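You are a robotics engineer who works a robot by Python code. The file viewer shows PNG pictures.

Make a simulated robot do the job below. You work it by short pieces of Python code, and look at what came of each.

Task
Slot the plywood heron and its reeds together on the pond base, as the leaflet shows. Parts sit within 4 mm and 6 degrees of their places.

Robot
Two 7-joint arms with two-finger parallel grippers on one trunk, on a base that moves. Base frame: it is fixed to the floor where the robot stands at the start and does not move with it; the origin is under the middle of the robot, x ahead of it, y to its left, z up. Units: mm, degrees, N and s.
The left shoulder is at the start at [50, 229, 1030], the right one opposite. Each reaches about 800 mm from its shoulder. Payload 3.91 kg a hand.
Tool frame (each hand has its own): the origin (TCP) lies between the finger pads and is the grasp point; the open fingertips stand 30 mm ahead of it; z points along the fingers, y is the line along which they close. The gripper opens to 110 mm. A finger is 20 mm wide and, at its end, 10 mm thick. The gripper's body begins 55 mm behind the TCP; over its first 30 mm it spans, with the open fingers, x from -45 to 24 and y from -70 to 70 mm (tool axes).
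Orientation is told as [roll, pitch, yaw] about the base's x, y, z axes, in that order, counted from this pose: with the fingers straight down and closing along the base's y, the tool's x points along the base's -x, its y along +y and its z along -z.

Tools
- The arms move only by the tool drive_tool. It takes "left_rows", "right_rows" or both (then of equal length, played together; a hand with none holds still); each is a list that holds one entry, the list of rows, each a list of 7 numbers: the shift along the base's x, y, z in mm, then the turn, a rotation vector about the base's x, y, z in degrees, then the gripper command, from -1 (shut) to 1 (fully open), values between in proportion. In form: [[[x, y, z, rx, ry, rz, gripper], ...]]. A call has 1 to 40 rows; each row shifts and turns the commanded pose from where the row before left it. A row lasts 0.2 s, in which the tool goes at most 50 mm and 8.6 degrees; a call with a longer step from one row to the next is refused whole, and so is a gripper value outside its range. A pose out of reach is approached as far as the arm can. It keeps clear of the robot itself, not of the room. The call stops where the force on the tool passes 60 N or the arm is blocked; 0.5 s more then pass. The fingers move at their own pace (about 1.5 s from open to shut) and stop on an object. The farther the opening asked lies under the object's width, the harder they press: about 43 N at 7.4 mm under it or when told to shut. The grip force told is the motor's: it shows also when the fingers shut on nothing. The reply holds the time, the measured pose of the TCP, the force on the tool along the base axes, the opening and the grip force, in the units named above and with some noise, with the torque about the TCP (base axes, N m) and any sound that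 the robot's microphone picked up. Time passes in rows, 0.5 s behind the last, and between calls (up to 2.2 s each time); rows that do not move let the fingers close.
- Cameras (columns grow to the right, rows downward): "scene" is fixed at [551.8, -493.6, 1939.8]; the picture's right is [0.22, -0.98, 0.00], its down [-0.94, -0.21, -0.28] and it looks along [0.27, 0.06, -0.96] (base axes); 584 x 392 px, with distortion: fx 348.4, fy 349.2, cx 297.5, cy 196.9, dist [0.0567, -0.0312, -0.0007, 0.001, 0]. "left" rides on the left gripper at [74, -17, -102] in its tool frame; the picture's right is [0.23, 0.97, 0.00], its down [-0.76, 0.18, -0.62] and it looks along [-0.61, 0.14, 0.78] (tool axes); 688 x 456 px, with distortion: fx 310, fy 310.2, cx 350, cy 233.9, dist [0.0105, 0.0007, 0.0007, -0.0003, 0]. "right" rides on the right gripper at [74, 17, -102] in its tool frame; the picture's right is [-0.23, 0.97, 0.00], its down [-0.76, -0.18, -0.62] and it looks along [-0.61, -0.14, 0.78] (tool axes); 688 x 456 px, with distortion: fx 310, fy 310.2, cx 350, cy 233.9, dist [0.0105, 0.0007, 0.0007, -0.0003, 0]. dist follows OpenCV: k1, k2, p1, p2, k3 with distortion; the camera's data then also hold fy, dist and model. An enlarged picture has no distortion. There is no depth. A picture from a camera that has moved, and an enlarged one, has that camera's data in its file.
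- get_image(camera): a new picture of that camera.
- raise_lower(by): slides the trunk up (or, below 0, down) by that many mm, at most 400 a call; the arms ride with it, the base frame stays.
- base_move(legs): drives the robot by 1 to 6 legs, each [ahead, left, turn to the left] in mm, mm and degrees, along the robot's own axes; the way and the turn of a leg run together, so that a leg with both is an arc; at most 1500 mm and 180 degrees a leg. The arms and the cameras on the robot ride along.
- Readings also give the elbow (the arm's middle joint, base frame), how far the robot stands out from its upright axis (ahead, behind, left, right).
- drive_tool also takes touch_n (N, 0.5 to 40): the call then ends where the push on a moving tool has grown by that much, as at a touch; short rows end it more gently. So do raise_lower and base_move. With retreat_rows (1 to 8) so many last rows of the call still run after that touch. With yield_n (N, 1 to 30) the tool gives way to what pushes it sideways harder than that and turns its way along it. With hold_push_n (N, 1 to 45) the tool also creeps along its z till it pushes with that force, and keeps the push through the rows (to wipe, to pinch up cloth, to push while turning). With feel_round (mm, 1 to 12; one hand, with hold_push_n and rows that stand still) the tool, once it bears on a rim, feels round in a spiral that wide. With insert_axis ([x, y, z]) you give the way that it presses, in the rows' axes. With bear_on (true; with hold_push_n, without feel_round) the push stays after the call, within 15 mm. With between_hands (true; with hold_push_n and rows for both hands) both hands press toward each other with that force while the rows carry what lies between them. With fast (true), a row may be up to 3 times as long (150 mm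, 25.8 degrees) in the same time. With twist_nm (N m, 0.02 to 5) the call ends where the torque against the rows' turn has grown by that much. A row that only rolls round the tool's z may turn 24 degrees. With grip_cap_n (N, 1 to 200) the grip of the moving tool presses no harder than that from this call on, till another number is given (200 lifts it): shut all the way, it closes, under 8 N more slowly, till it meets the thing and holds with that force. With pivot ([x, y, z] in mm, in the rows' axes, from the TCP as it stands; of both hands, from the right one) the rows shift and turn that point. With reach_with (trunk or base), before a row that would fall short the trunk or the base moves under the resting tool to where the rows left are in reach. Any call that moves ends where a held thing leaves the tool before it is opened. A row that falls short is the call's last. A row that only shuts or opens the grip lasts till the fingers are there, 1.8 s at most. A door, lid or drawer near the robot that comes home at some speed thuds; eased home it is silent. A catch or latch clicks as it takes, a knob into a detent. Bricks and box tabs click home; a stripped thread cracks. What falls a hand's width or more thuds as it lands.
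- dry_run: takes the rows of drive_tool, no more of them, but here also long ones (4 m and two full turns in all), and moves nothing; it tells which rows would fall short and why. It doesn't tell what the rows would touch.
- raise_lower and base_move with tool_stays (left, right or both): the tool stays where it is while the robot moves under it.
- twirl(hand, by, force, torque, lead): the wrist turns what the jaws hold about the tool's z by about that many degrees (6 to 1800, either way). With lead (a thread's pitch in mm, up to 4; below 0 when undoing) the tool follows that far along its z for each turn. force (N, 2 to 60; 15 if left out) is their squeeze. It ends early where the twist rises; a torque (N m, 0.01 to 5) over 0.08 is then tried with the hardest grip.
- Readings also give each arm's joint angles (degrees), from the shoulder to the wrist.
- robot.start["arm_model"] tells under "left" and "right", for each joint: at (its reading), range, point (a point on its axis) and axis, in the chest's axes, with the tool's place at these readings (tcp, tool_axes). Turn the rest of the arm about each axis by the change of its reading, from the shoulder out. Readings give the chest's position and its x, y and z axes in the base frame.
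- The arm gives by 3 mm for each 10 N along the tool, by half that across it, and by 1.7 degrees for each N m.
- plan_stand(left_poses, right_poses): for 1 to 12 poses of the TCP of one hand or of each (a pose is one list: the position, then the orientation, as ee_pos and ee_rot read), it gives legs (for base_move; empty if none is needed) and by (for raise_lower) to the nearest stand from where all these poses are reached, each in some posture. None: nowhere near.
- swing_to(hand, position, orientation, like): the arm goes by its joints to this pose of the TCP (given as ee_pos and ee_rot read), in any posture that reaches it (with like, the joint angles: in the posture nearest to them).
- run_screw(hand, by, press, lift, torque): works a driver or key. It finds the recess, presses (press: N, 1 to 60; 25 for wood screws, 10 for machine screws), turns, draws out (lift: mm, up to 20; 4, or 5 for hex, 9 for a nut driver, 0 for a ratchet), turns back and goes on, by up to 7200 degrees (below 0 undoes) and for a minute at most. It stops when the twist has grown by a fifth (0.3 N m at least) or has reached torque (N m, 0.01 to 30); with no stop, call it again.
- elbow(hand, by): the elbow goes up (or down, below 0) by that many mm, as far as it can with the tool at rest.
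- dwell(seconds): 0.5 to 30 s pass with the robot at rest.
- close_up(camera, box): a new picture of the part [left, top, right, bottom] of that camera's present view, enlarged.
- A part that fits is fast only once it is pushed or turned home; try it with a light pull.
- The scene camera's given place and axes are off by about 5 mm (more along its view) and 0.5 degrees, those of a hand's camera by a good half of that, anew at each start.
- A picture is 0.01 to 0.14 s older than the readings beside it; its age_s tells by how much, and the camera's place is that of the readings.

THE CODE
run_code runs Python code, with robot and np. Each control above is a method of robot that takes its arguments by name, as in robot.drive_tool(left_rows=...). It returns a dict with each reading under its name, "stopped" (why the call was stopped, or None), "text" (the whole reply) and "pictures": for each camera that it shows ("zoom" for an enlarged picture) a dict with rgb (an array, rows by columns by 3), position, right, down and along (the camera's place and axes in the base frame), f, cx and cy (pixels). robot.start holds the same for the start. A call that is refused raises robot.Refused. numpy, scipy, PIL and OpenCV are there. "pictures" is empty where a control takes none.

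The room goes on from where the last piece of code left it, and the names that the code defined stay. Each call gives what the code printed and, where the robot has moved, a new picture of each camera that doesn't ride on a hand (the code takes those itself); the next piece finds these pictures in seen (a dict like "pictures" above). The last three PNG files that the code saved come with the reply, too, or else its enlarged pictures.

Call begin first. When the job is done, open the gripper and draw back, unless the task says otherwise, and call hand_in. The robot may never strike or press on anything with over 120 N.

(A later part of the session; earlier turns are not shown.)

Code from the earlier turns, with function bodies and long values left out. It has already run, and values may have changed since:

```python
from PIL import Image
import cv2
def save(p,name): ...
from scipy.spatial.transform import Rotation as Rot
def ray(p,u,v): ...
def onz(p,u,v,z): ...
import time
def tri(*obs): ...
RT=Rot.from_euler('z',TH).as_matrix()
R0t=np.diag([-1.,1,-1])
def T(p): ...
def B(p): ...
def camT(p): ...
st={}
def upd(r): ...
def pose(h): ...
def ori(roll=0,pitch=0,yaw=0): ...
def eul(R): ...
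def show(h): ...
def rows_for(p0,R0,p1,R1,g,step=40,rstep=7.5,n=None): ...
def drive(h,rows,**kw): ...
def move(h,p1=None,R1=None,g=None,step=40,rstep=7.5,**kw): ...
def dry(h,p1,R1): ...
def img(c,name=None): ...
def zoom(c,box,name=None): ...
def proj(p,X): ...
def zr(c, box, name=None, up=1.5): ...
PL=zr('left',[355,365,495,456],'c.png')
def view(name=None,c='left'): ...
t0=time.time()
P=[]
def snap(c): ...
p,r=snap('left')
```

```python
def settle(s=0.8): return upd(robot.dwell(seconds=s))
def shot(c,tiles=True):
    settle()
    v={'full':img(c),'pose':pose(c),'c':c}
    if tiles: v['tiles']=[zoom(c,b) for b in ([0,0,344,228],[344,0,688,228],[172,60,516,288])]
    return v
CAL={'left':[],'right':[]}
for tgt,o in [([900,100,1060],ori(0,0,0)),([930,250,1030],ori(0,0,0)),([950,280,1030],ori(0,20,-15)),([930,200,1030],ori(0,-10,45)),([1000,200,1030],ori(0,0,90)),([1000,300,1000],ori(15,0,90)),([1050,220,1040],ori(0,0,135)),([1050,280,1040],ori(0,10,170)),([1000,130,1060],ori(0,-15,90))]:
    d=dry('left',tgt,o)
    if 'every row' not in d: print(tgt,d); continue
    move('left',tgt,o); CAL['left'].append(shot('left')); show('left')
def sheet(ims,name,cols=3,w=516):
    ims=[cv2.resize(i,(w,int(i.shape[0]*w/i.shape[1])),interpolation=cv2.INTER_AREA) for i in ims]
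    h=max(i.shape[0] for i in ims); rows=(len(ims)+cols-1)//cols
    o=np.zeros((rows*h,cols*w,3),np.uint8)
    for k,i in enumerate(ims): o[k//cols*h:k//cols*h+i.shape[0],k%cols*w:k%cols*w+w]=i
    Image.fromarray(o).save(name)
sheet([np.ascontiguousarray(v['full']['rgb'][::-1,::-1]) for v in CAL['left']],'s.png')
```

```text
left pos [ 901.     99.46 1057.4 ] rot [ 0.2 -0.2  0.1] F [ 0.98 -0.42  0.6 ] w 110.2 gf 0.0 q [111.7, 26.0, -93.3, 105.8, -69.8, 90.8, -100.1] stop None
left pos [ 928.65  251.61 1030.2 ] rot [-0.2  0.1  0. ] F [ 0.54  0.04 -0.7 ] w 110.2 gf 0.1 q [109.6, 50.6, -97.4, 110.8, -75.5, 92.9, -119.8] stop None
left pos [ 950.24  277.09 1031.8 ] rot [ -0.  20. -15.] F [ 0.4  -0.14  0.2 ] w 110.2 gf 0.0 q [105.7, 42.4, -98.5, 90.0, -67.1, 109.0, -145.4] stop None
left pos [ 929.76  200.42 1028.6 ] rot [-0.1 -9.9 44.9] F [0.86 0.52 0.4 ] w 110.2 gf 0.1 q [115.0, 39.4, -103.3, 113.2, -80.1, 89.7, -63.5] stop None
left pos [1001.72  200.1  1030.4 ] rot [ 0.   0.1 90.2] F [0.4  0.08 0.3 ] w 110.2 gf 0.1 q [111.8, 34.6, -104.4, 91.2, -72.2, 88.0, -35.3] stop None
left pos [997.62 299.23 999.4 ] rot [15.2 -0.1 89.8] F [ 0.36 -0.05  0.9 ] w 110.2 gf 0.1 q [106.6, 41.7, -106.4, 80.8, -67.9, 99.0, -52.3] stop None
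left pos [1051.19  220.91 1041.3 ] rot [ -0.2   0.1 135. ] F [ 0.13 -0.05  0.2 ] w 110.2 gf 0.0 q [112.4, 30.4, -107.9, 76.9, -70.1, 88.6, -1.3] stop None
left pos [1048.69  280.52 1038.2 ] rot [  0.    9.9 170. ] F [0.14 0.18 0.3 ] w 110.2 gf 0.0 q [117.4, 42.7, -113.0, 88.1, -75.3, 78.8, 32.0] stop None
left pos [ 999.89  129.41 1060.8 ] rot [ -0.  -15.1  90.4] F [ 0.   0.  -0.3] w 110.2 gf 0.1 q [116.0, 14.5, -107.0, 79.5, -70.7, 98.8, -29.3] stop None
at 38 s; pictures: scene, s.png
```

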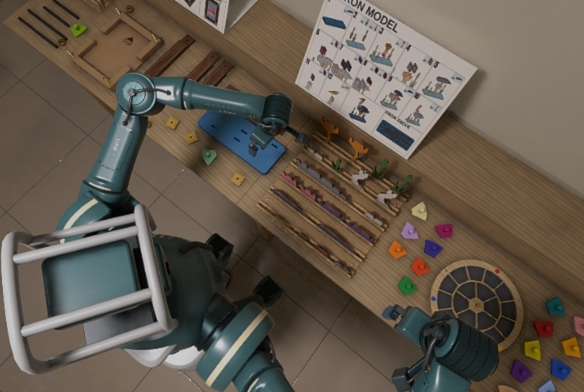

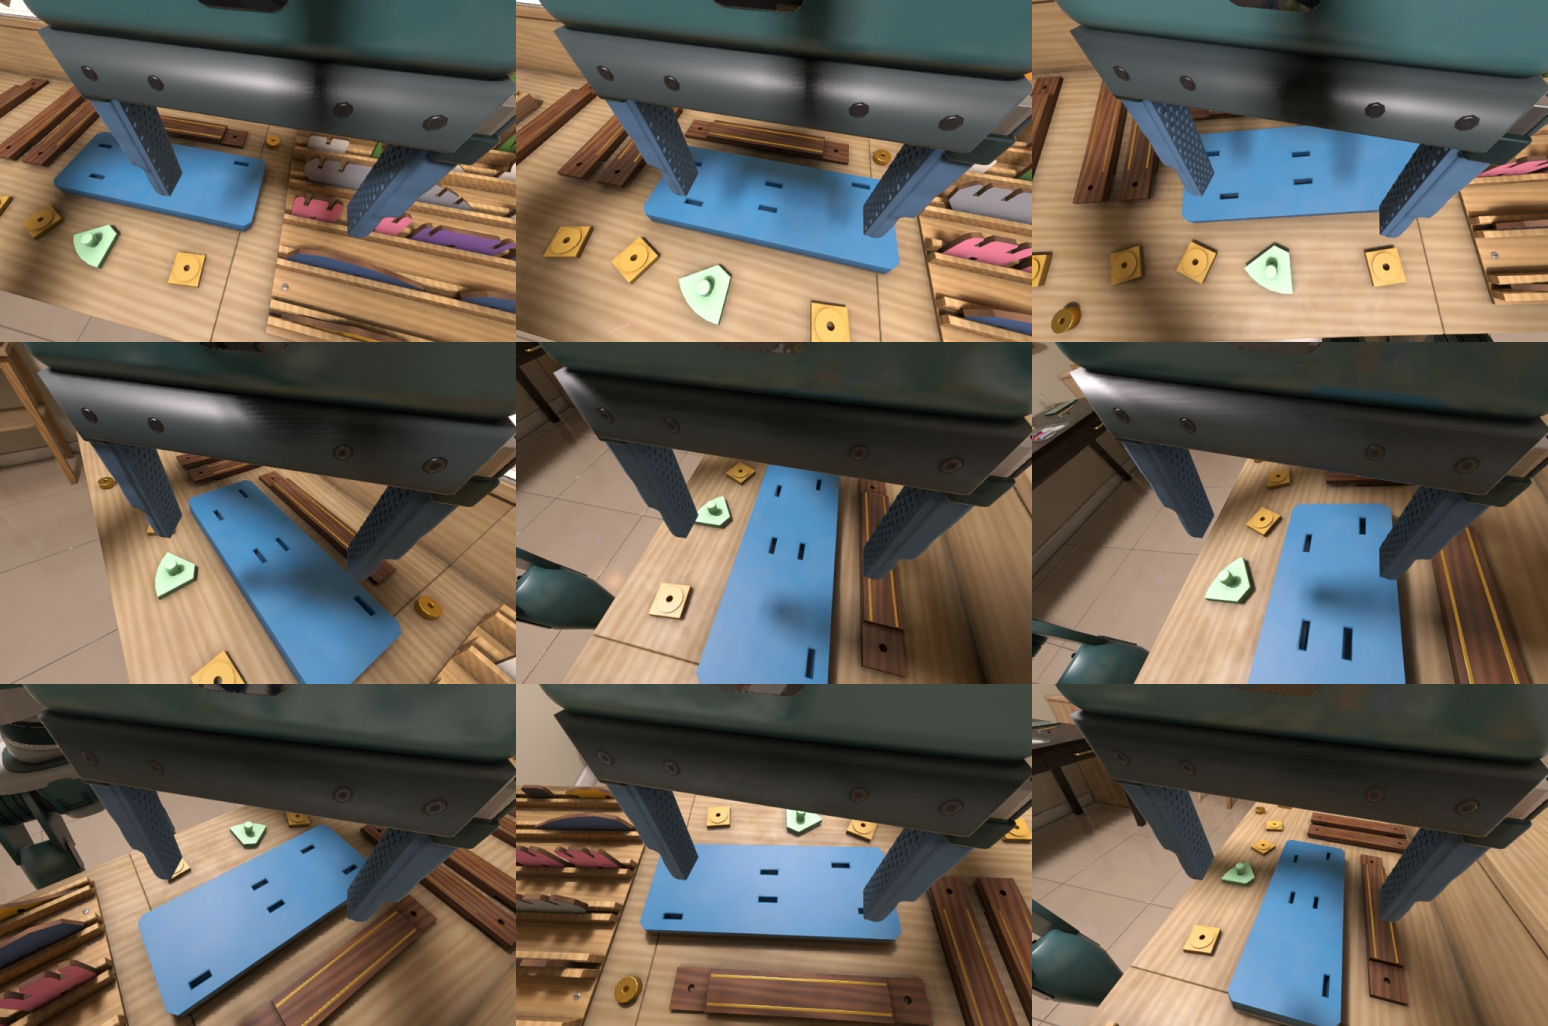

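```python
DEL={'left':np.zeros(6),'right':np.zeros(6),'scene':np.zeros(6)}
def fix(p,c,d=None):
    d=DEL[c] if d is None else d
    A=np.stack([p['right'],p['down'],p['along']],1)
    U,_,Vt=np.linalg.svd(A);A=U@Vt
    A2=A@Rot.from_rotvec(d[3:],degrees=True).as_matrix()
    q=dict(p); q['position']=p['position']+A@d[:3]; q['right'],q['down'],q['along']=A2.T
    return q
def ortho(p,O,U,V,ur,vr,res):
    # picture of the plane O+u*U+v*V ; columns u from ur[0] to ur[1], rows v from vr[0] to vr[1]
    us=ur[0]+np.sign(ur[1]-ur[0])*np.arange(int(abs(ur[1]-ur[0])*res))/res
    vs=vr[0]+np.sign(vr[1]-vr[0])*np.arange(int(abs(vr[1]-vr[0])*res))/res
    X=np.array(O,float)+us[None,:,None]*np.array(U,float)+vs[:,None,None]*np.array(V,float)
    Y=X-p['position']; z=Y@p['along']; x=Y@p['right']/z; y=Y@p['down']/z
    if p.get('dist') is not None:
        k1,k2,p1,p2,k3=p['dist']; r2=x*x+y*y; k=1+k1*r2+k2*r2*r2
        x,y=x*k+2*p1*x*y+p2*(r2+2*x*x), y*k+p1*(r2+2*y*y)+2*p2*x*y
    mx=(x*p['f']+p['cx']).astype(np.float32); my=(y*p.get('fy',p['f'])+p['cy']).astype(np.float32)
    im=cv2.remap(p['rgb'],mx,my,cv2.INTER_CUBIC)
    m=(mx>1)&(my>1)&(mx<p['rgb'].shape[1]-2)&(my<p['rgb'].shape[0]-2)&(z>0)
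    im[~m]=0
    return im,m
def orthov(v,*a):
    im,m=ortho(fix(v['full'],v['c']),*a)
    for t in v.get('tiles',[]):
        i2,m2=ortho(fix(t,v['c']),*a); im[m2]=i2[m2]
    return im
for v in CAL['left'][:1]:
    for t in v['tiles']: print({k:x for k,x in t.items() if k!='rgb'},t['rgb'].shape)
ims=[orthov(v,[0,0,865],[0,1,0],[1,0,0],(450,100),(1120,880),1.5) for v in CAL['left']]
sheet(ims,'s.png',3,525)
move('left',[990,230,960],ori(0,10,90)); settle(); p=view('a.png')
```

```text
{'position': array([ 828.01,   82.54, 1160.7 ]), 'right': array([-0.23,  0.97,  0.  ]), 'down': array([0.76, 0.18, 0.63]), 'along': array([ 0.61,  0.14, -0.78]), 'f': 618.3, 'cx': 693.7, 'cy': 464.0, 'age_s': 0.03} (452, 688, 3)
{'position': array([ 828.01,   82.54, 1160.7 ]), 'right': array([-0.23,  0.97,  0.  ]), 'down': array([0.76, 0.18, 0.63]), 'along': array([ 0.61,  0.14, -0.78]), 'f': 618.3, 'cx': 16.9, 'cy': 464.0, 'age_s': 0.03} (452, 688, 3)
{'position': array([ 828.01,   82.54, 1160.7 ]), 'right': array([-0.23,  0.97,  0.  ]), 'down': array([0.76, 0.18, 0.63]), 'along': array([ 0.61,  0.14, -0.78]), 'f': 616.3, 'cx': 355.5, 'cy': 344.7, 'age_s': 0.03} (452, 688, 3)
at 40 s; pictures: scene, s.png, a.png
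```

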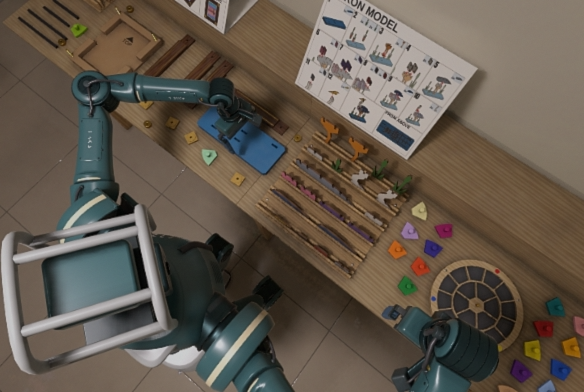

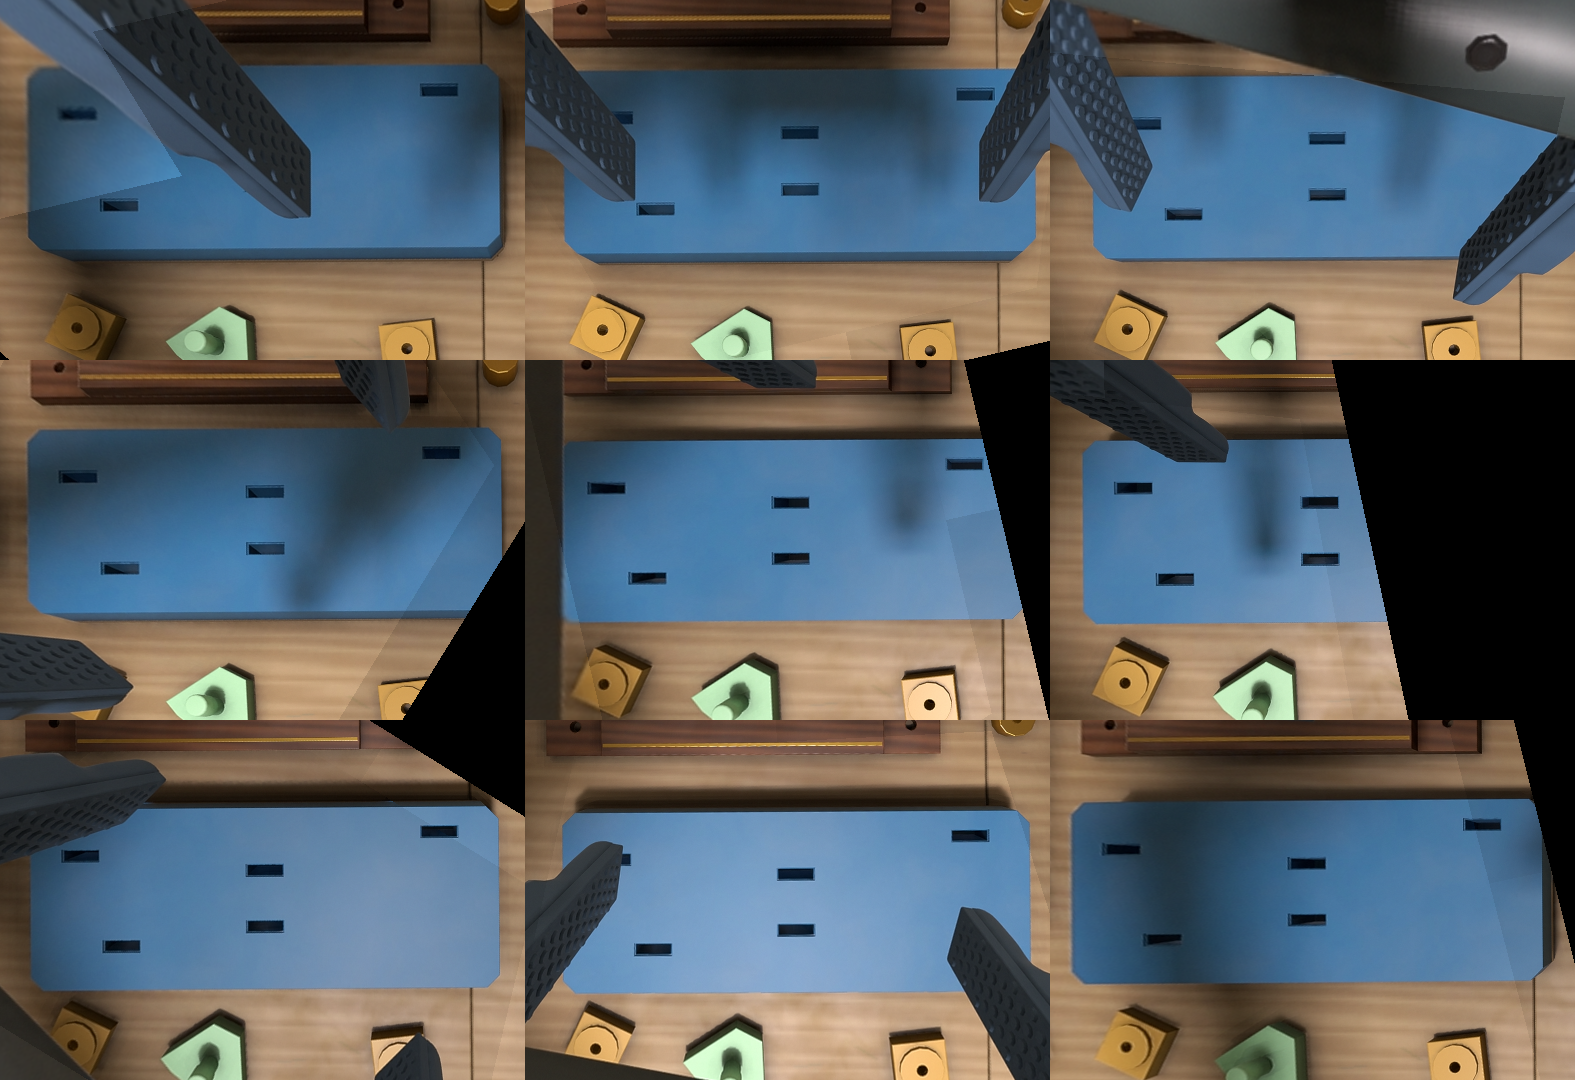

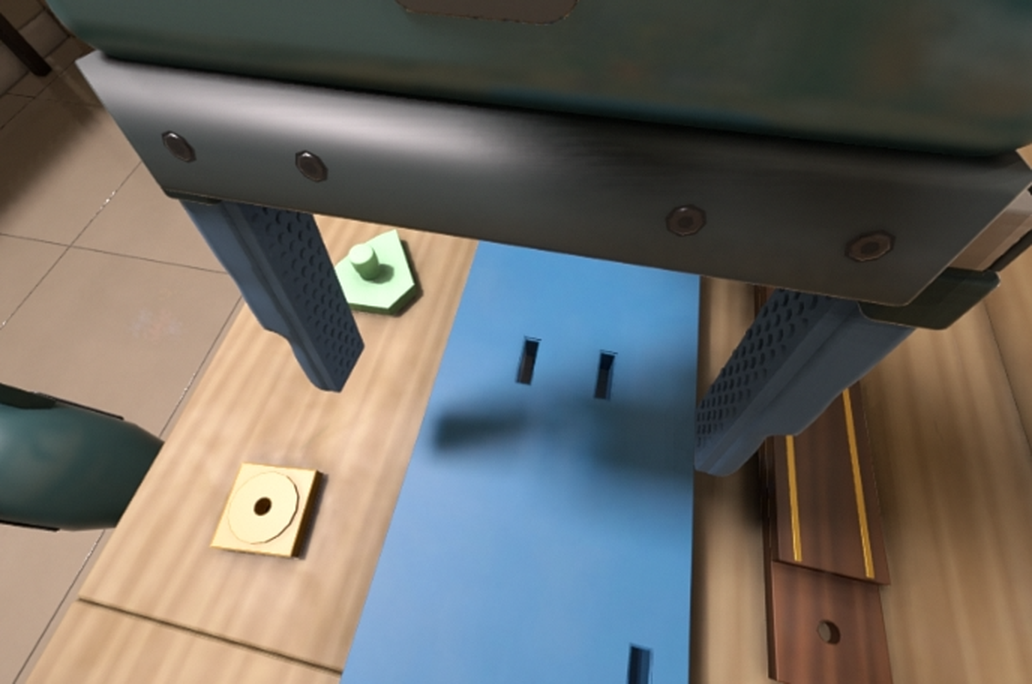

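```python
CAL['left'].append(shot('left'))
p=zr('left',[325,205,440,281],'a.png')
SL0={'A':(1037,395),'B':(976,368),'L1':(1027,272),'L2':(989,272),'C':(1052,156)}
def slot_detect(v,guess,z,dbg=None):
    # picks the sharpest picture that holds the slot; returns (picture, uv of the centre)
    cands=v.get('tiles',[])+[v['full']]
    for t in cands:
        q=fix(t,v['c']); res=8
        im,m=ortho(q,[guess[0],guess[1],z],[0,1,0],[1,0,0],(24,-24),(16,-16),res)
        if m.mean()<0.995: continue
        g=cv2.GaussianBlur(im.astype(np.float32).mean(2),(0,0),1.2)
        bg=np.percentile(g,65); dark=(g<bg*0.72).astype(np.uint8)
        dark=cv2.morphologyEx(dark,cv2.MORPH_CLOSE,np.ones((9,9),np.uint8))
        n,lab,stt,cen=cv2.connectedComponentsWithStats(dark)
        for k in range(1,n):
            x,y,w,h,ar=stt[k]
            if 21<w/res<29 and 5<h/res<11 and x>0 and y>0:
                cx=x+(w-1)/2; cy=y+(h-1)/2
                X=np.array([guess[0]+16-cy/res,guess[1]+24-cx/res,z])
                if dbg is not None:
                    d=im.copy(); cv2.rectangle(d,(x,y),(x+w-1,y+h-1),(255,0,0),1); dbg.append(d)
                return t,proj(q,X)[0],X,(w/res,h/res)
        return None
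dbg=[];OBS=[]
for i,v in enumerate(CAL['left']):
    for k,gs in SL0.items():
        o=slot_detect(v,gs,865,dbg)
        if o: OBS.append((i,k,o[0],o[1])); print(i,k,o[2],o[3])
sheet(dbg,'s.png',6,256)
```

```text
0 A [1044.75  399.19  865.  ] (np.float64(27.0), np.float64(9.875))
0 B [983.56 371.06 865.  ] (np.float64(25.75), np.float64(9.0))
0 C [1060.5   157.44  865.  ] (np.float64(25.75), np.float64(9.125))
1 B [980.88 363.31 865.  ] (np.float64(25.5), np.float64(8.625))
1 L1 [1032.06  267.    865.  ] (np.float64(25.875), np.float64(9.0))
1 L2 [994.12 266.81 865.  ] (np.float64(25.25), np.float64(8.625))
1 C [1057.44  150.    865.  ] (np.float64(25.125), np.float64(8.5))
2 B [977.31 361.19 865.  ] (np.float64(25.25), np.float64(8.25))
2 L1 [1028.12  265.56  865.  ] (np.float64(24.5), np.float64(8.375))
2 L2 [990.56 265.31 865.  ] (np.float64(24.75), np.float64(8.5))
3 A [1042.38  398.5   865.  ] (np.float64(26.125), np.float64(9.125))
3 B [981.44 370.44 865.  ] (np.float64(25.75), np.float64(8.75))
3 L1 [1032.56  273.69  865.  ] (np.float64(25.75), np.float64(8.75))
3 L2 [994.75 273.38 865.  ] (np.float64(25.625), np.float64(8.625))
4 A [1034.94  396.25  865.  ] (np.float64(25.625), np.float64(8.75))
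4 B [974.75 368.75 865.  ] (np.float64(25.375), np.float64(8.375))
4 L1 [1025.31  273.38  865.  ] (np.float64(25.125), np.float64(8.5))
4 L2 [987.94 273.19 865.  ] (np.float64(25.25), np.float64(8.5))
5 A [1034.88  394.88  865.  ] (np.float64(25.625), np.float64(8.625))
5 B [973.94 367.   865.  ] (np.float64(25.625), np.float64(8.75))
5 L1 [1025.25  270.56  865.  ] (np.float64(25.5), np.float64(8.625))
5 L2 [987.38 270.25 865.  ] (np.float64(25.375), np.float64(8.625))
6 A [1029.56  396.88  865.  ] (np.float64(25.375), np.float64(8.75))
6 B [969.19 369.44 865.  ] (np.float64(25.25), np.float64(8.75))
6 L1 [1020.06  273.88  865.  ] (np.float64(25.375), np.float64(8.75))
6 L2 [982.44 273.69 865.  ] (np.float64(25.5), np.float64(8.75))
6 C [1045.88  157.44  865.  ] (np.float64(25.25), np.float64(8.625))
7 B [967.12 365.   865.  ] (np.float64(25.375), np.float64(8.625))
7 L1 [1017.5   269.69  865.  ] (np.float64(25.0), np.float64(8.625))
7 L2 [980.06 269.56 865.  ] (np.float64(25.25), np.float64(8.75))
7 C [1043.12  153.38  865.  ] (np.float64(25.375), np.float64(8.625))
8 A [1034.12  402.56  865.  ] (np.float64(25.5), np.float64(7.875))
8 B [973.75 375.12 865.  ] (np.float64(25.625), np.float64(8.125))
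8 L1 [1024.75  279.19  865.  ] (np.float64(25.75), np.float64(8.875))
8 L2 [987.06 279.06 865.  ] (np.float64(25.75), np.float64(8.75))
8 C [1050.69  162.25  865.  ] (np.float64(25.375), np.float64(8.5))
9 L2 [988.38 274.56 865.  ] (np.float64(26.0), np.float64(8.625))
at 41 s; pictures: scene, a.png, s.png
```

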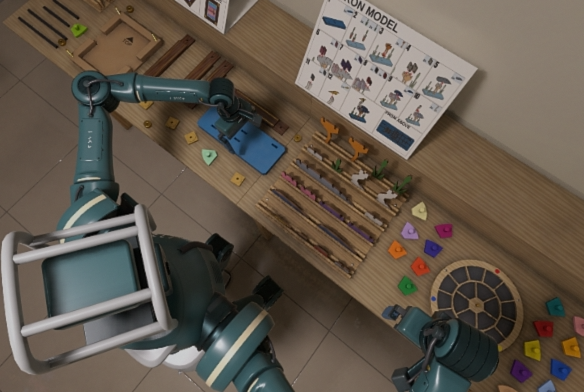

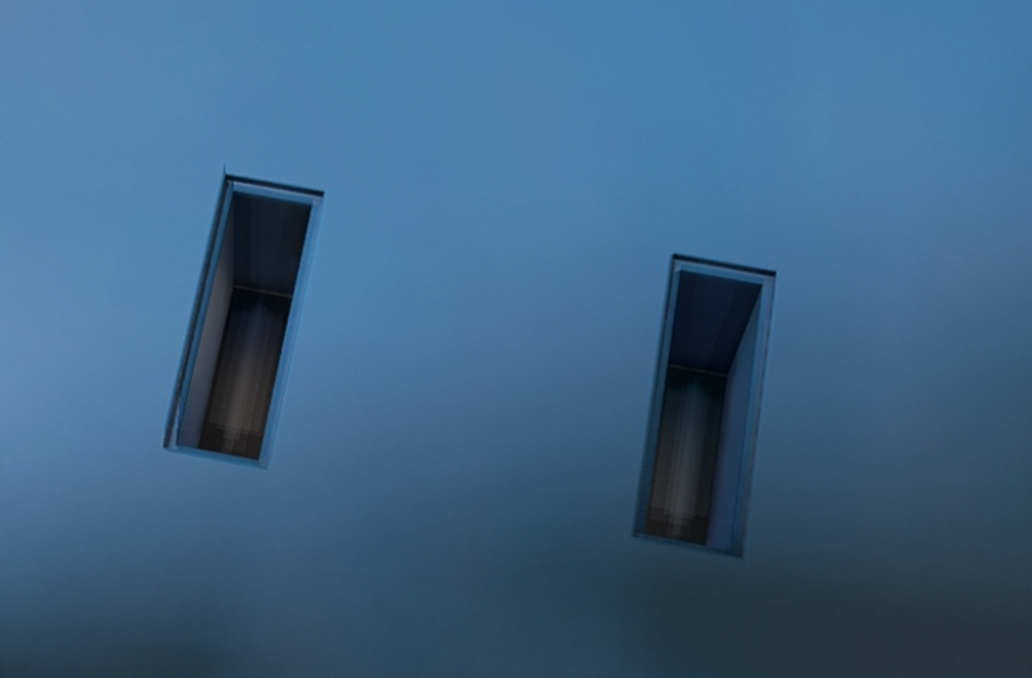

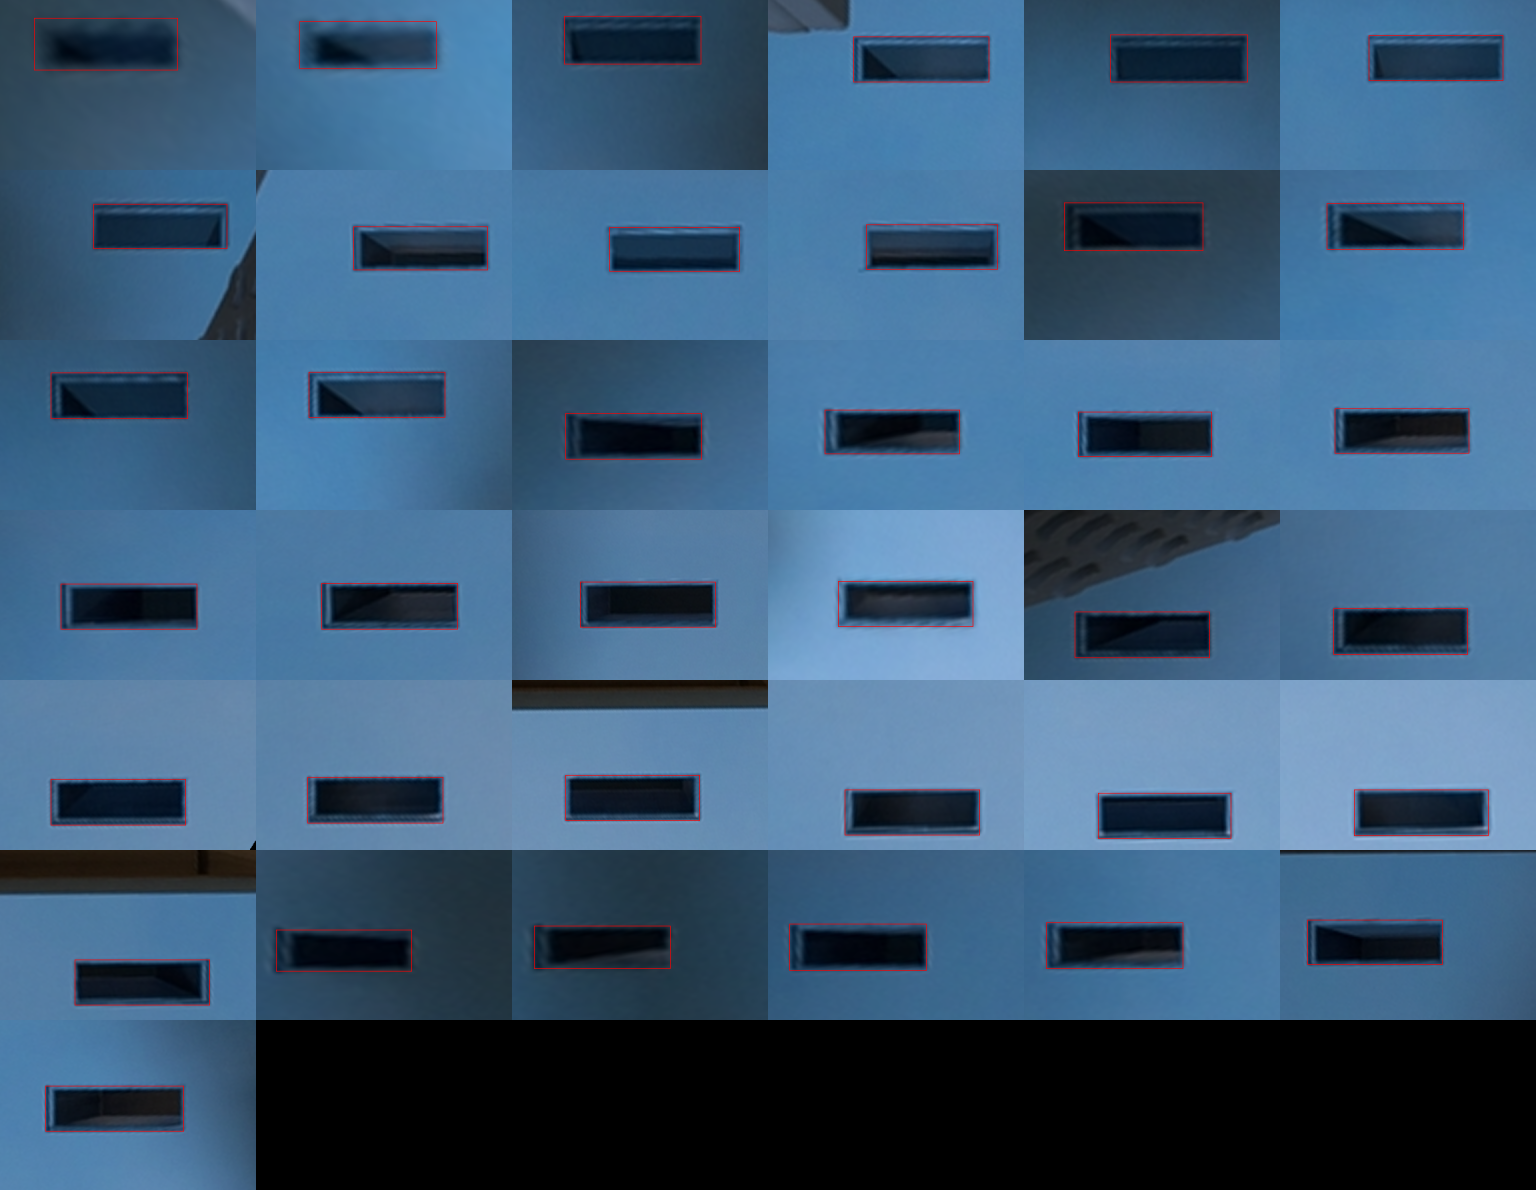

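```python
from scipy.optimize import least_squares
names=list(SL0)
def resid(x,OBS,c='left'):
    d=x[:6]; z=x[6]; P={k:np.array([x[7+2*j],x[8+2*j],z]) for j,k in enumerate(names)}
    out=[]
    for i,k,t,uv in OBS:
        q=fix(t,c,d); o,dr=ray(q,*uv); e=P[k]-o; 
        e=e-dr*(e@dr); w=1 if t.get('dist') is None else 0.4
        out+= [w*e@q['right'],w*e@q['down']]
    return np.array(out+list(d[:3]/3*0.15)+list(d[3:]/0.4*0.15))
x0=np.array([0]*6+[868]+[c for k in names for c in SL0[k]],float)
s=least_squares(resid,x0,args=(OBS,),loss='soft_l1',f_scale=0.3)
print(s.x); rr=resid(s.x,OBS)[:-6].reshape(-1,2); print(rr.std(0))
for o,e in zip(OBS,rr): print(o[0],o[1],e)
print(np.sqrt(np.diag(np.linalg.inv(s.jac.T@s.jac)))*rr.std())
```

```text
[   4.41   -0.82    1.63    0.2    -0.31   -0.35  874.69 1031.9   385.86  973.86  359.28 1022.77  267.81  986.62  267.62 1047.89  156.19]
[0.35 0.68]
0 A [ 0.13 -0.26]
0 B [ 0.1  -0.29]
0 C [ 0.13 -1.34]
1 B [-0.22  0.07]
1 L1 [-0.01 -0.26]
1 L2 [ 0.02 -0.22]
1 C [ 0.29 -0.17]
2 B [-0.89  0.61]
2 L1 [-0.96  0.29]
2 L2 [-0.77  0.16]
3 A [ 0.15 -0.05]
3 B [0.33 0.01]
3 L1 [ 0.37 -0.17]
3 L2 [ 0.54 -0.04]
4 A [-0.44  1.68]
4 B [-0.2   1.99]
4 L1 [-0.47  1.57]
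4 L2 [-0.19  1.81]
5 A [ 0.22 -0.28]
5 B [0.26 0.06]
5 L1 [0.29 0.22]
5 L2 [0.12 0.18]
6 A [ 0.08 -0.06]
6 B [0.16 0.29]
6 L1 [0.05 0.38]
6 L2 [0.06 0.6 ]
6 C [0.07 0.22]
7 B [-0.01 -0.6 ]
7 L1 [ 0.11 -0.68]
7 L2 [ 0.07 -0.39]
7 C [ 0.59 -0.64]
8 A [-0.25 -0.09]
8 B [0.03 0.08]
8 L1 [-0.19 -0.17]
8 L2 [-0.1  -0.02]
8 C [-0.54 -0.11]
9 L2 [-0.11 -0.26]
[0.94 1.   1.21 0.2  0.18 0.22 1.24 0.63 0.7  0.48 0.5  0.44 0.33 0.32 0.3  0.65 0.55]
at 41 s; pictures: none, as the robot has not moved
```

```python
DEL['left']=s.x[:6].copy(); ZB=s.x[6]
SL={k:s.x[7+2*j:9+2*j].copy() for j,k in enumerate(names)}
def zat(c,X,half=58,full=None):
    # enlarged picture round the point X
    if full is None: full=img(c)
    H,W=full['rgb'].shape[:2]
    u,v=proj(fix(full,c),X)[0]
    hh=half*H/W
    u=min(max(u,half),W-half); v=min(max(v,hh),H-hh)
    return zoom(c,[round(u-half),round(v-hh),round(u+half),round(v+hh)])
def slotm(c,k):
    f=img(c); t=zat(c,[*SL[k],ZB],70,f)
    o=slot_detect({'tiles':[t],'full':f,'c':c},SL[k],ZB)
    return o
P0=np.array([1005,240,980.]);R1=ori(0,0,90)
for d in [(40,0,0),(-40,0,0),(0,40,0),(0,-40,0),(0,0,40),(0,0,-40),(0,0,40)]:
    move('left',P0+d,R1); move('left',P0,R1); settle(1.0)
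    p,R=pose('left'); o=[slotm('left',k) for k in('L1','L2','L2')]
    print(d,p,eul(R),[None if x is None else x[2][:2] for x in o],st['robot x, y, heading'],st['chest position'])
```

```text
(40, 0, 0) [1004.5   239.28  978.7 ] [-0.3  0.  89.8] [array([1022.96,  269.31]), array([986.8 , 268.93]), array([986.8 , 268.93])] [481.7, -177.9, -25.9] [478.4, -178.6, 1129.1]
(-40, 0, 0) [1004.97  240.39  979.9 ] [-0.  -0.1 89.7] [array([1022.71,  268.69]), array([986.37, 268.37]), array([986.37, 268.37])] [481.7, -177.9, -25.9] [478.4, -178.6, 1129.0]
(0, 40, 0) [1004.67  241.25  980.3 ] [-0.1  0.1 90. ] [array([1022.4 ,  267.75]), array([986.3 , 267.31]), array([986.3 , 267.31])] [481.7, -177.9, -25.9] [478.4, -178.6, 1129.0]
(0, -40, 0) [1004.29  237.18  980.2 ] [-0.1  0.1 89.9] [array([1021.46,  267.87]), array([985.37, 267.5 ]), array([985.37, 267.5 ])] [481.7, -177.9, -25.9] [478.3, -178.6, 1129.6]
(0, 0, 40) [1006.18  238.09  979.7 ] [ 0.4 -0.4 90.5] [array([1022.15,  268.81]), array([985.8 , 268.37]), array([985.8 , 268.37])] [481.7, -177.9, -25.9] [478.3, -178.6, 1129.5]
(0, 0, -40) [1003.5   240.91  982.  ] [-0.4 -0.  89.9] [array([1023.02,  267.81]), array([986.8 , 267.43]), array([986.8 , 267.43])] [481.7, -177.9, -25.9] [478.3, -178.6, 1129.5]
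(0, 0, 40) [1002.59  240.25  978.6 ] [ 0.   0.  90.2] [array([1022.52,  267.75]), array([986.43, 267.37]), array([986.43, 267.37])] [481.7, -177.9, -25.9] [479.4, -178.0, 1132.6]
at 58 s; pictures: scene, 183_zoom.png, 185_zoom.png, 187_zoom.png
```

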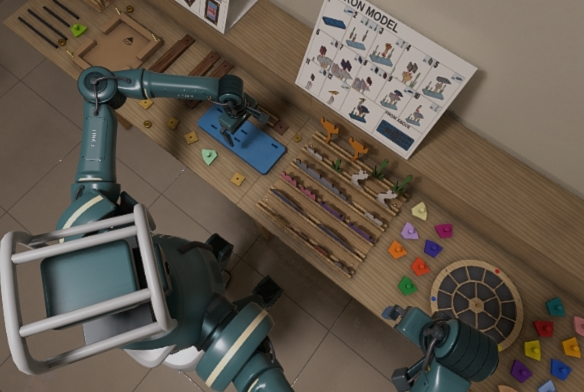

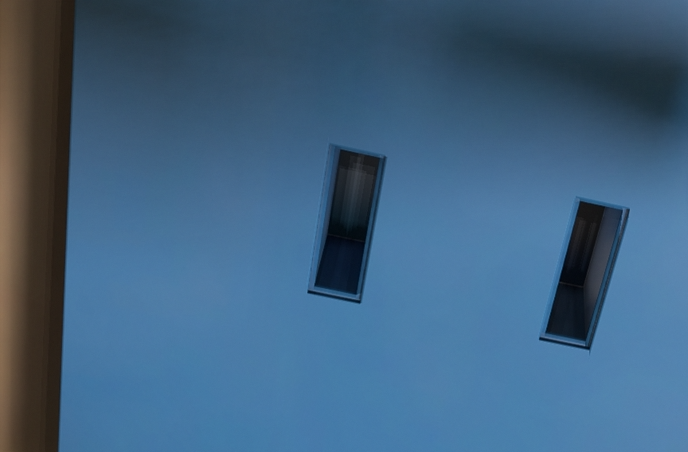

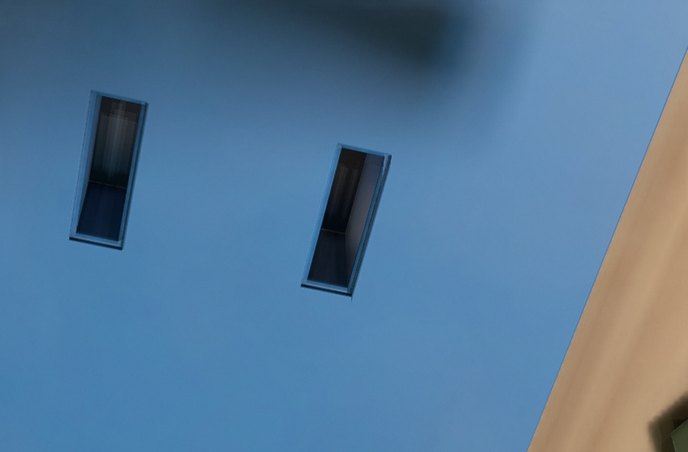

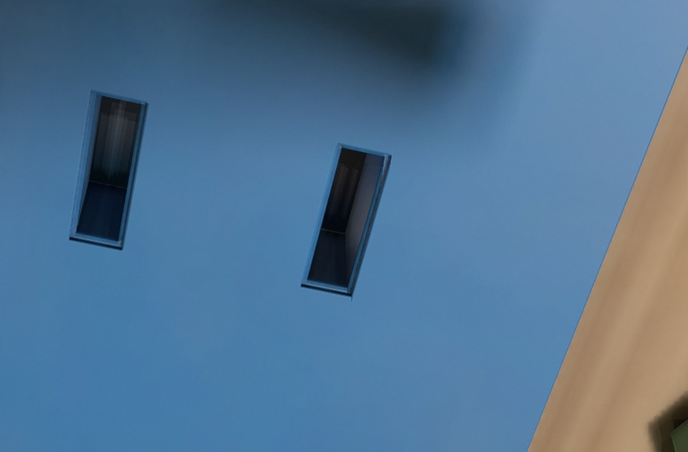

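```python
from PIL import ImageDraw
def grid(im,ur,vr,res,step=10,lab=None,alpha=70):
    I=Image.fromarray(im).convert('RGBA'); O=Image.new('RGBA',I.size); d=ImageDraw.Draw(O)
    lab=lab or step
    for u in np.arange(np.ceil(min(ur)/step)*step,max(ur),step):
        x=abs(u-ur[0])*res; L=abs(u/lab-round(u/lab))<1e-6
        d.line([(x,0),(x,I.height)],fill=(255,255,255,alpha if L else alpha//2))
        if L: d.text((x+2,0),'%g'%u,fill=(255,255,0,255),stroke_width=1,stroke_fill=(0,0,0,255))
    for v in np.arange(np.ceil(min(vr)/step)*step,max(vr),step):
        y=abs(v-vr[0])*res; L=abs(v/lab-round(v/lab))<1e-6
        d.line([(0,y),(I.width,y)],fill=(255,255,255,alpha if L else alpha//2))
        if L: d.text((0,y+1),'%g'%v,fill=(255,255,0,255),stroke_width=1,stroke_fill=(0,0,0,255))
    return np.array(Image.alpha_composite(I,O).convert('RGB'))
def put(im,name): Image.fromarray(np.ascontiguousarray(im)).save(name)
im=orthov(CAL['left'][6],[0,0,ZB],[0,1,0],[1,0,0],(440,100),(1080,930),4)
put(grid(im,(440,100),(1080,930),4,10,20),'a.png')
def inter(a,b,c,d):
    l1=np.cross([*a,1],[*b,1]);l2=np.cross([*c,1],[*d,1]);x=np.cross(l1,l2);return x[:2]/x[2]
top=((136,101),(898,225));lef=((110,124),(83,452));bot=((104,485),(921,611));rig=((920,253),(941,588))
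src=np.array([inter(*top,*lef),inter(*top,*rig),inter(*bot,*rig),inter(*bot,*lef)],np.float32)
PLim=np.array(Image.fromarray(PL['rgb'][::-1,::-1]).resize((1032,678),Image.LANCZOS))
Lb,Wb=300,116
dst=np.array([[0,0],[Lb,0],[Lb,Wb],[0,Wb]],np.float32)*4.5+45
H=cv2.getPerspectiveTransform(src,dst)
put(grid(cv2.warpPerspective(PLim,H,(int(320*4.5),int(136*4.5)),flags=cv2.INTER_CUBIC),(-10,310),(68,-68),4.5,10),'b.png')
```

```text
at 58 s; pictures: a.png, b.png
```

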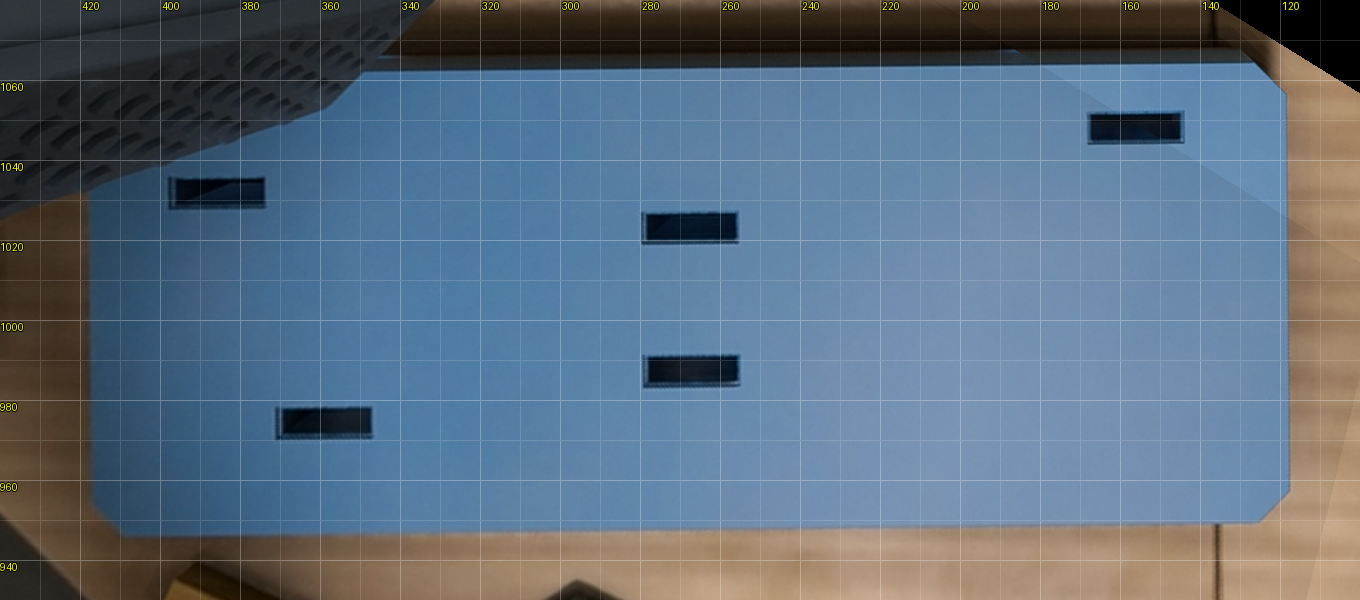

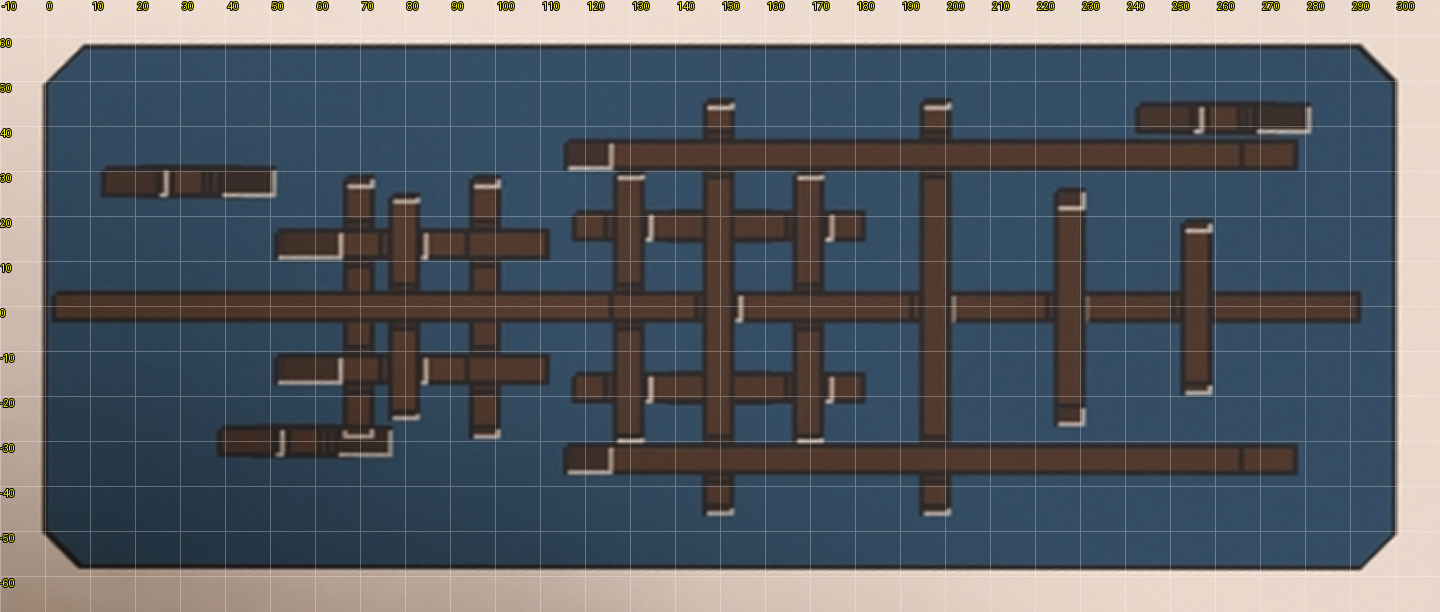

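```python
move('left',[950,300,1150],ori(0,0,90)); move('left',[930,520,1150],ori(0,0,90)); show('left')
for tgt,o in [([850,-200,1150],ori(0,0,45)),([950,100,1080],ori(0,-10,60)),([980,180,1030],ori(0,0,90)),([930,200,1020],ori(0,-10,45)),([920,230,1000],ori(0,-20,10)),([1000,200,1000],ori(0,-25,120)),([960,150,1050],ori(0,-25,80)),([980,220,1000],ori(20,-10,90)),([940,200,980],ori(0,-35,45))]:
    d=dry('right',tgt,o)
    if 'every row' not in d: print(tgt,d); continue
    move('right',tgt,o); show('right')
    if tgt[1]>0:
        v=shot('right',False); v['tiles']=[]
        for k in names:
            v['tiles'].append(zat('right',[*SL[k],ZB],70,v['full']))
        CAL['right'].append(v)
sheet([np.ascontiguousarray(v['full']['rgb'][::-1,::-1]) for v in CAL['right']],'s.png')
save(CAL['right'][-1]['tiles'][2],'a.png')
```

```text
left pos [ 930.28  522.18 1150.1 ] rot [-0.1  0.3 89.7] F [ 0.3  -0.63 -0.4 ] w 110.2 gf 0.0 q [131.9, 69.4, -106.2, 80.3, -79.3, 115.1, -78.6] stop None
right pos [ 851.7  -200.04 1149.4 ] rot [-0.2 -0.2 45.2] F [-0.48  0.54  0.3 ] w 109.7 gf 0.0 q [-28.6, 125.3, 58.0, 115.4, -52.3, 95.6, -172.9] stop None
[950, 100, 1080] right hand would fall short: row 4, 5, 6 (row 4: joint 1, 2 at its end (1 is at the shoulder); short by 44.0 mm and 2.0 degrees; another posture of the arm reaches the last pose; with reach_with the robot looks for a place from which the rows are in reach)
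[980, 180, 1030] right hand would fall short: row 3, 4, 5, 6, 7 (row 3: joint 2 at its end (1 is at the shoulder); short by 21.0 mm and 2.0 degrees; another posture of the arm reaches the last pose; with reach_with the robot looks for a place from which the rows are in reach)
[930, 200, 1020] right hand would fall short: row 4, 5, 6, 7, 8 (row 4: joint 1, 2 at its end (1 is at the shoulder); short by 40.0 mm and 1.0 degrees; another posture of the arm reaches the last pose; with reach_with the robot looks for a place from which the rows are in reach)
[920, 230, 1000] right hand would fall short: row 4, 5, 6, 7, 8 (row 4: joint 1, 2 at its end (1 is at the shoulder); short by 50.0 mm and 5.0 degrees; another posture of the arm reaches the last pose; with reach_with the robot looks for a place from which the rows are in reach)
[1000, 200, 1000] right hand would fall short: row 2, 3, 4, 5, 6, 7, 8 (row 2: joint 1, 7 at its end (1 is at the shoulder); short by 4.0 mm and 1.0 degrees; another posture of the arm reaches the last pose; with reach_with the robot looks for a place from which the rows are in reach)
[960, 150, 1050] right hand would fall short: row 4, 5, 6, 7 (row 4: joint 1, 2 at its end (1 is at the shoulder); short by 11.0 mm and 1.0 degrees; another posture of the arm reaches the last pose; with reach_with the robot looks for a place from which the rows are in reach)
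[980, 220, 1000] right hand would fall short: row 4, 5, 6, 7, 8 (row 4: joint 1, 2, 7 at its end (1 is at the shoulder); short by 59.0 mm and 6.0 degrees; no clear posture reaches the last pose from here; it does with the base 100.0 mm ahead and 0.0 to the left; it does with the tool turned by [5.0, -13.0, -5.0] degrees about the base axes; with reach_with the robot looks for a place from which the rows are in reach)
[940, 200, 980] right hand would fall short: row 5, 6, 7, 8 (row 5: joint 1, 2 at its end (1 is at the shoulder); short by 57.0 mm and 4.0 degrees; another posture of the arm reaches the last pose; with reach_with the robot looks for a place from which the rows are in reach)
Traceback (most recent call last):
  File "code20", line 12, in <module>
    sheet([np.ascontiguousarray(v['full']['rgb'][::-1,::-1]) for v in CAL['right']],'s.png')
    ~~~~~^^^^^^^^^^^^^^^^^^^^^^^^^^^^^^^^^^^^^^^^^^^^^^^^^^^^^^^^^^^^^^^^^^^^^^^^^^^^^^^^^^^
  File "code14", line 15, in sheet
    h=max(i.shape[0] for i in ims); rows=(len(ims)+cols-1)//cols
ValueError: max() iterable argument is empty
at 63 s; pictures: scene
```

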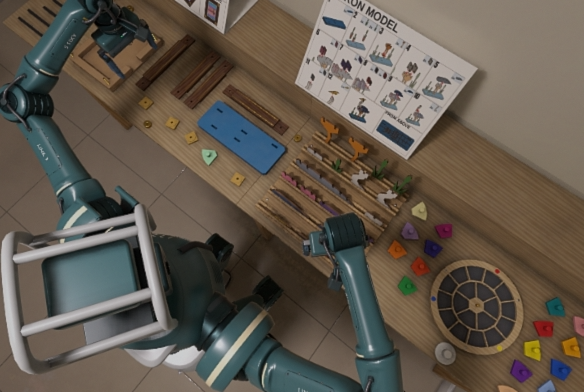

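```python
AM=robot.start['arm_model']
def chest():
    return T(st['chest position']), RT.T@np.array(st['chest axes']).T
def fk(h,q,ch=None):
    m=AM[h]; R=np.eye(3); t=np.zeros(3); pts=[]
    for j in range(7):
        p=np.array(m['point'][j]); pts.append(R@p+t)
        Rj=Rot.from_rotvec(np.array(m['axis'][j])/np.linalg.norm(m['axis'][j])*np.radians(q[j]-m['at'][j])).as_matrix()
        t=R@(p-Rj@p)+t; R=R@Rj
    c,C=ch or chest()
    return C@(R@np.array(m['tcp'])+t)+c, C@R@np.array(m['tool_axes']).T, np.array([C@p+c for p in pts])
for h in('left','right'):
    p,R,pts=fk(h,st[h+'_joint angles']); print(p,eul(R),pose(h)[0],eul(pose(h)[1]),pts[3],T(st[h+'_elbow']))
def ik(h,p,R,q0,ch=None,w=0.02):
    rg=np.array(AM[h]['range']); q0=np.clip(np.array(q0,float),rg[:,0]+3,rg[:,1]-3)
    def f(q):
        a,A,_=fk(h,q,ch); return np.r_[a-p,Rot.from_matrix(A@R.T).as_rotvec(degrees=True)*4,(q-q0)*w]
    s=least_squares(f,q0,bounds=(rg[:,0]+2,rg[:,1]-2)); return s.x,np.linalg.norm(s.fun[:6])
rng=np.random.default_rng(0)
rg=np.array(AM['right']['range'])
for k in range(14):
    q,e=ik('right',np.array([900,50,1100.]),ori(0,-20,45),rng.uniform(rg[:,0],rg[:,1]),w=0.002)
    if e<1: print(q,e,fk('right',q)[2][3])
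```

```text
[ 930.29  522.04 1149.91] [-0.12  0.05 89.71] [ 929.9   520.89 1149.4 ] [-0.2  0.1 89.7] [ 661.41  558.59 1209.59] [ 662.81  557.26 1206.2 ]
[ 851.68 -200.45 1146.98] [-0.11 -0.29 45.22] [ 851.7  -200.04 1149.4 ] [-0.2 -0.2 45.2] [ 656.57 -426.48 1294.1 ] [ 655.75 -428.63 1294.9 ]
[ 166.48   -3.21 -145.    110.45   -1.98   37.02  169.78] 0.00038572898869486844 [ 645.36 -154.32 1426.22]
[  99.64   21.66  -71.61  110.46  -87.84   93.   -135.29] 9.694514643245206e-05 [ 846.11 -281.75 1185.53]
[ 125.51   23.56  -99.42  110.45  -70.42   68.77 -139.97] 0.0002467190150142037 [ 795.71 -290.34 1296.82]
[  82.41   12.94  -52.8   110.51   78.99 -112.1    43.23] 0.00033729706320174074 [ 861.27 -238.98 1101.49]
[  83.89   14.    -54.44  110.51   80.34 -110.29   43.59] 0.0002139577044686518 [ 860.84 -244.3  1109.01]
at 63 s; pictures: none, as the robot has not moved
```

```python
def swing(h,p,R,like=None):
    e=Rot.from_matrix(RT@R@R0t.T).as_euler('xyz',degrees=True)
    kw=dict(hand=h,position=[float(x) for x in B(p)],orientation=[float(x) for x in e])
    if like is not None: kw['like']=[float(x) for x in like]
    r=upd(robot.swing_to(**kw))
    if r['stopped']: print('STOPPED',r['stopped'])
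    return r
move('right',[850,-250,1280],ori(0,0,30)); show('right')
p=np.array([900,-200,1250.]);R=ori(0,-30,45)
q,e=ik('right',p,R,[110,30,-85,105,100,-70,42]);print(q,e,fk('right',q)[2][3])
try:
    swing('right',p,R,q); show('right')
except robot.Refused as ex: print(ex)
```

```text
right pos [ 848.7  -250.76 1279.8 ] rot [ 0.3  0.  30.1] F [-0.09 -0.27 -0.4 ] w 109.7 gf 0.1 q [-19.5, 130.0, 59.7, 92.0, -46.2, 115.5, -170.3] stop None
[121.53  61.91 -72.04 104.43 116.31 -98.59   8.52] 0.006237151347727573 [ 689.43 -447.03 1220.68]
it found no way there; nothing moved
at 64 s; pictures: scene
```

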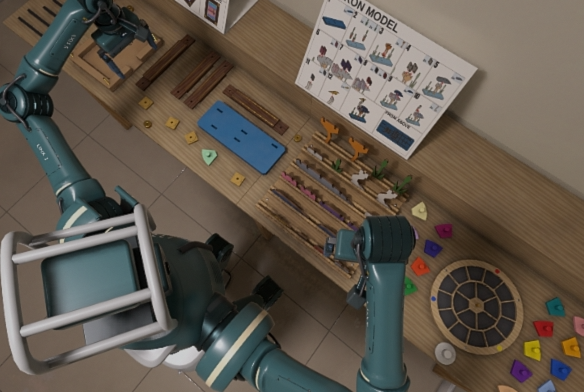

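```python
qa=np.array(st['right_joint angles'])
qb,e=ik('right',np.array([900,-300,1250.]),ori(0,-20,-10),[120,62,-72,100,-64,98,-110]);print(qb,e)
for s_ in np.linspace(0,1,7):
    p,R,pts=fk('right',qa+(qb-qa)*s_); print(p,eul(R),pts[3])
qc=np.array([121.53,61.91,-72.04,104.43,116.31,-98.59,8.52])
for s_ in np.linspace(0,1,7):
    p,R,pts=fk('right',qb+(qc-qb)*s_); print(p,eul(R),pts[3])
```

```text
[ 137.64   63.34  -91.14  100.03  -75.5   113.   -132.31] 0.00941571171572783
[ 847.65 -249.87 1279.7 ] [ 0.21 -0.16 30.06] [ 634.76 -408.37 1327.25]
[ 807.58 -355.91 1281.49] [ 3.   -8.49  6.62] [ 551.73 -447.2  1290.86]
[ 785.04 -420.1  1241.15] [ 13.43 -11.44  -9.14] [ 517.22 -475.15 1223.16]
[ 804.8  -429.01 1194.89] [ 21.95 -10.17 -14.9 ] [ 537.22 -489.67 1162.6 ]
[ 850.08 -392.48 1179.93] [ 22.94  -9.7  -13.14] [ 591.75 -489.68 1142.36]
[ 887.79 -338.38 1202.8 ] [ 14.89 -12.64  -9.84] [ 644.45 -475.85 1174.74]
[ 900. -300. 1250.] [  0. -20. -10.] [ 659.98 -450.29 1246.06]
[ 900. -300. 1250.] [  0. -20. -10.] [ 659.98 -450.29 1246.06]
[ 894.22 -151.06 1303.51] [ 49.69  -3.01 -21.16] [ 665.28 -449.69 1242.53]
[ 871.66  -93.19 1434.58] [94.2  40.2  -8.27] [ 670.45 -449.11 1238.71]
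[ 912.99 -140.28 1530.03] [-164.28   53.7    79.27] [ 675.47 -448.55 1234.62]
[ 993.18 -201.08 1495.75] [-113.68    2.98  112.82] [ 680.31 -448.02 1230.24]
[1004.99 -208.14 1362.5 ] [-67.08 -42.4   93.78] [ 684.98 -447.51 1225.6 ]
[ 899.98 -199.97 1250.  ] [ -0.   -29.99  45.  ] [ 689.44 -447.02 1220.7 ]
at 64 s; pictures: none, as the robot has not moved
```

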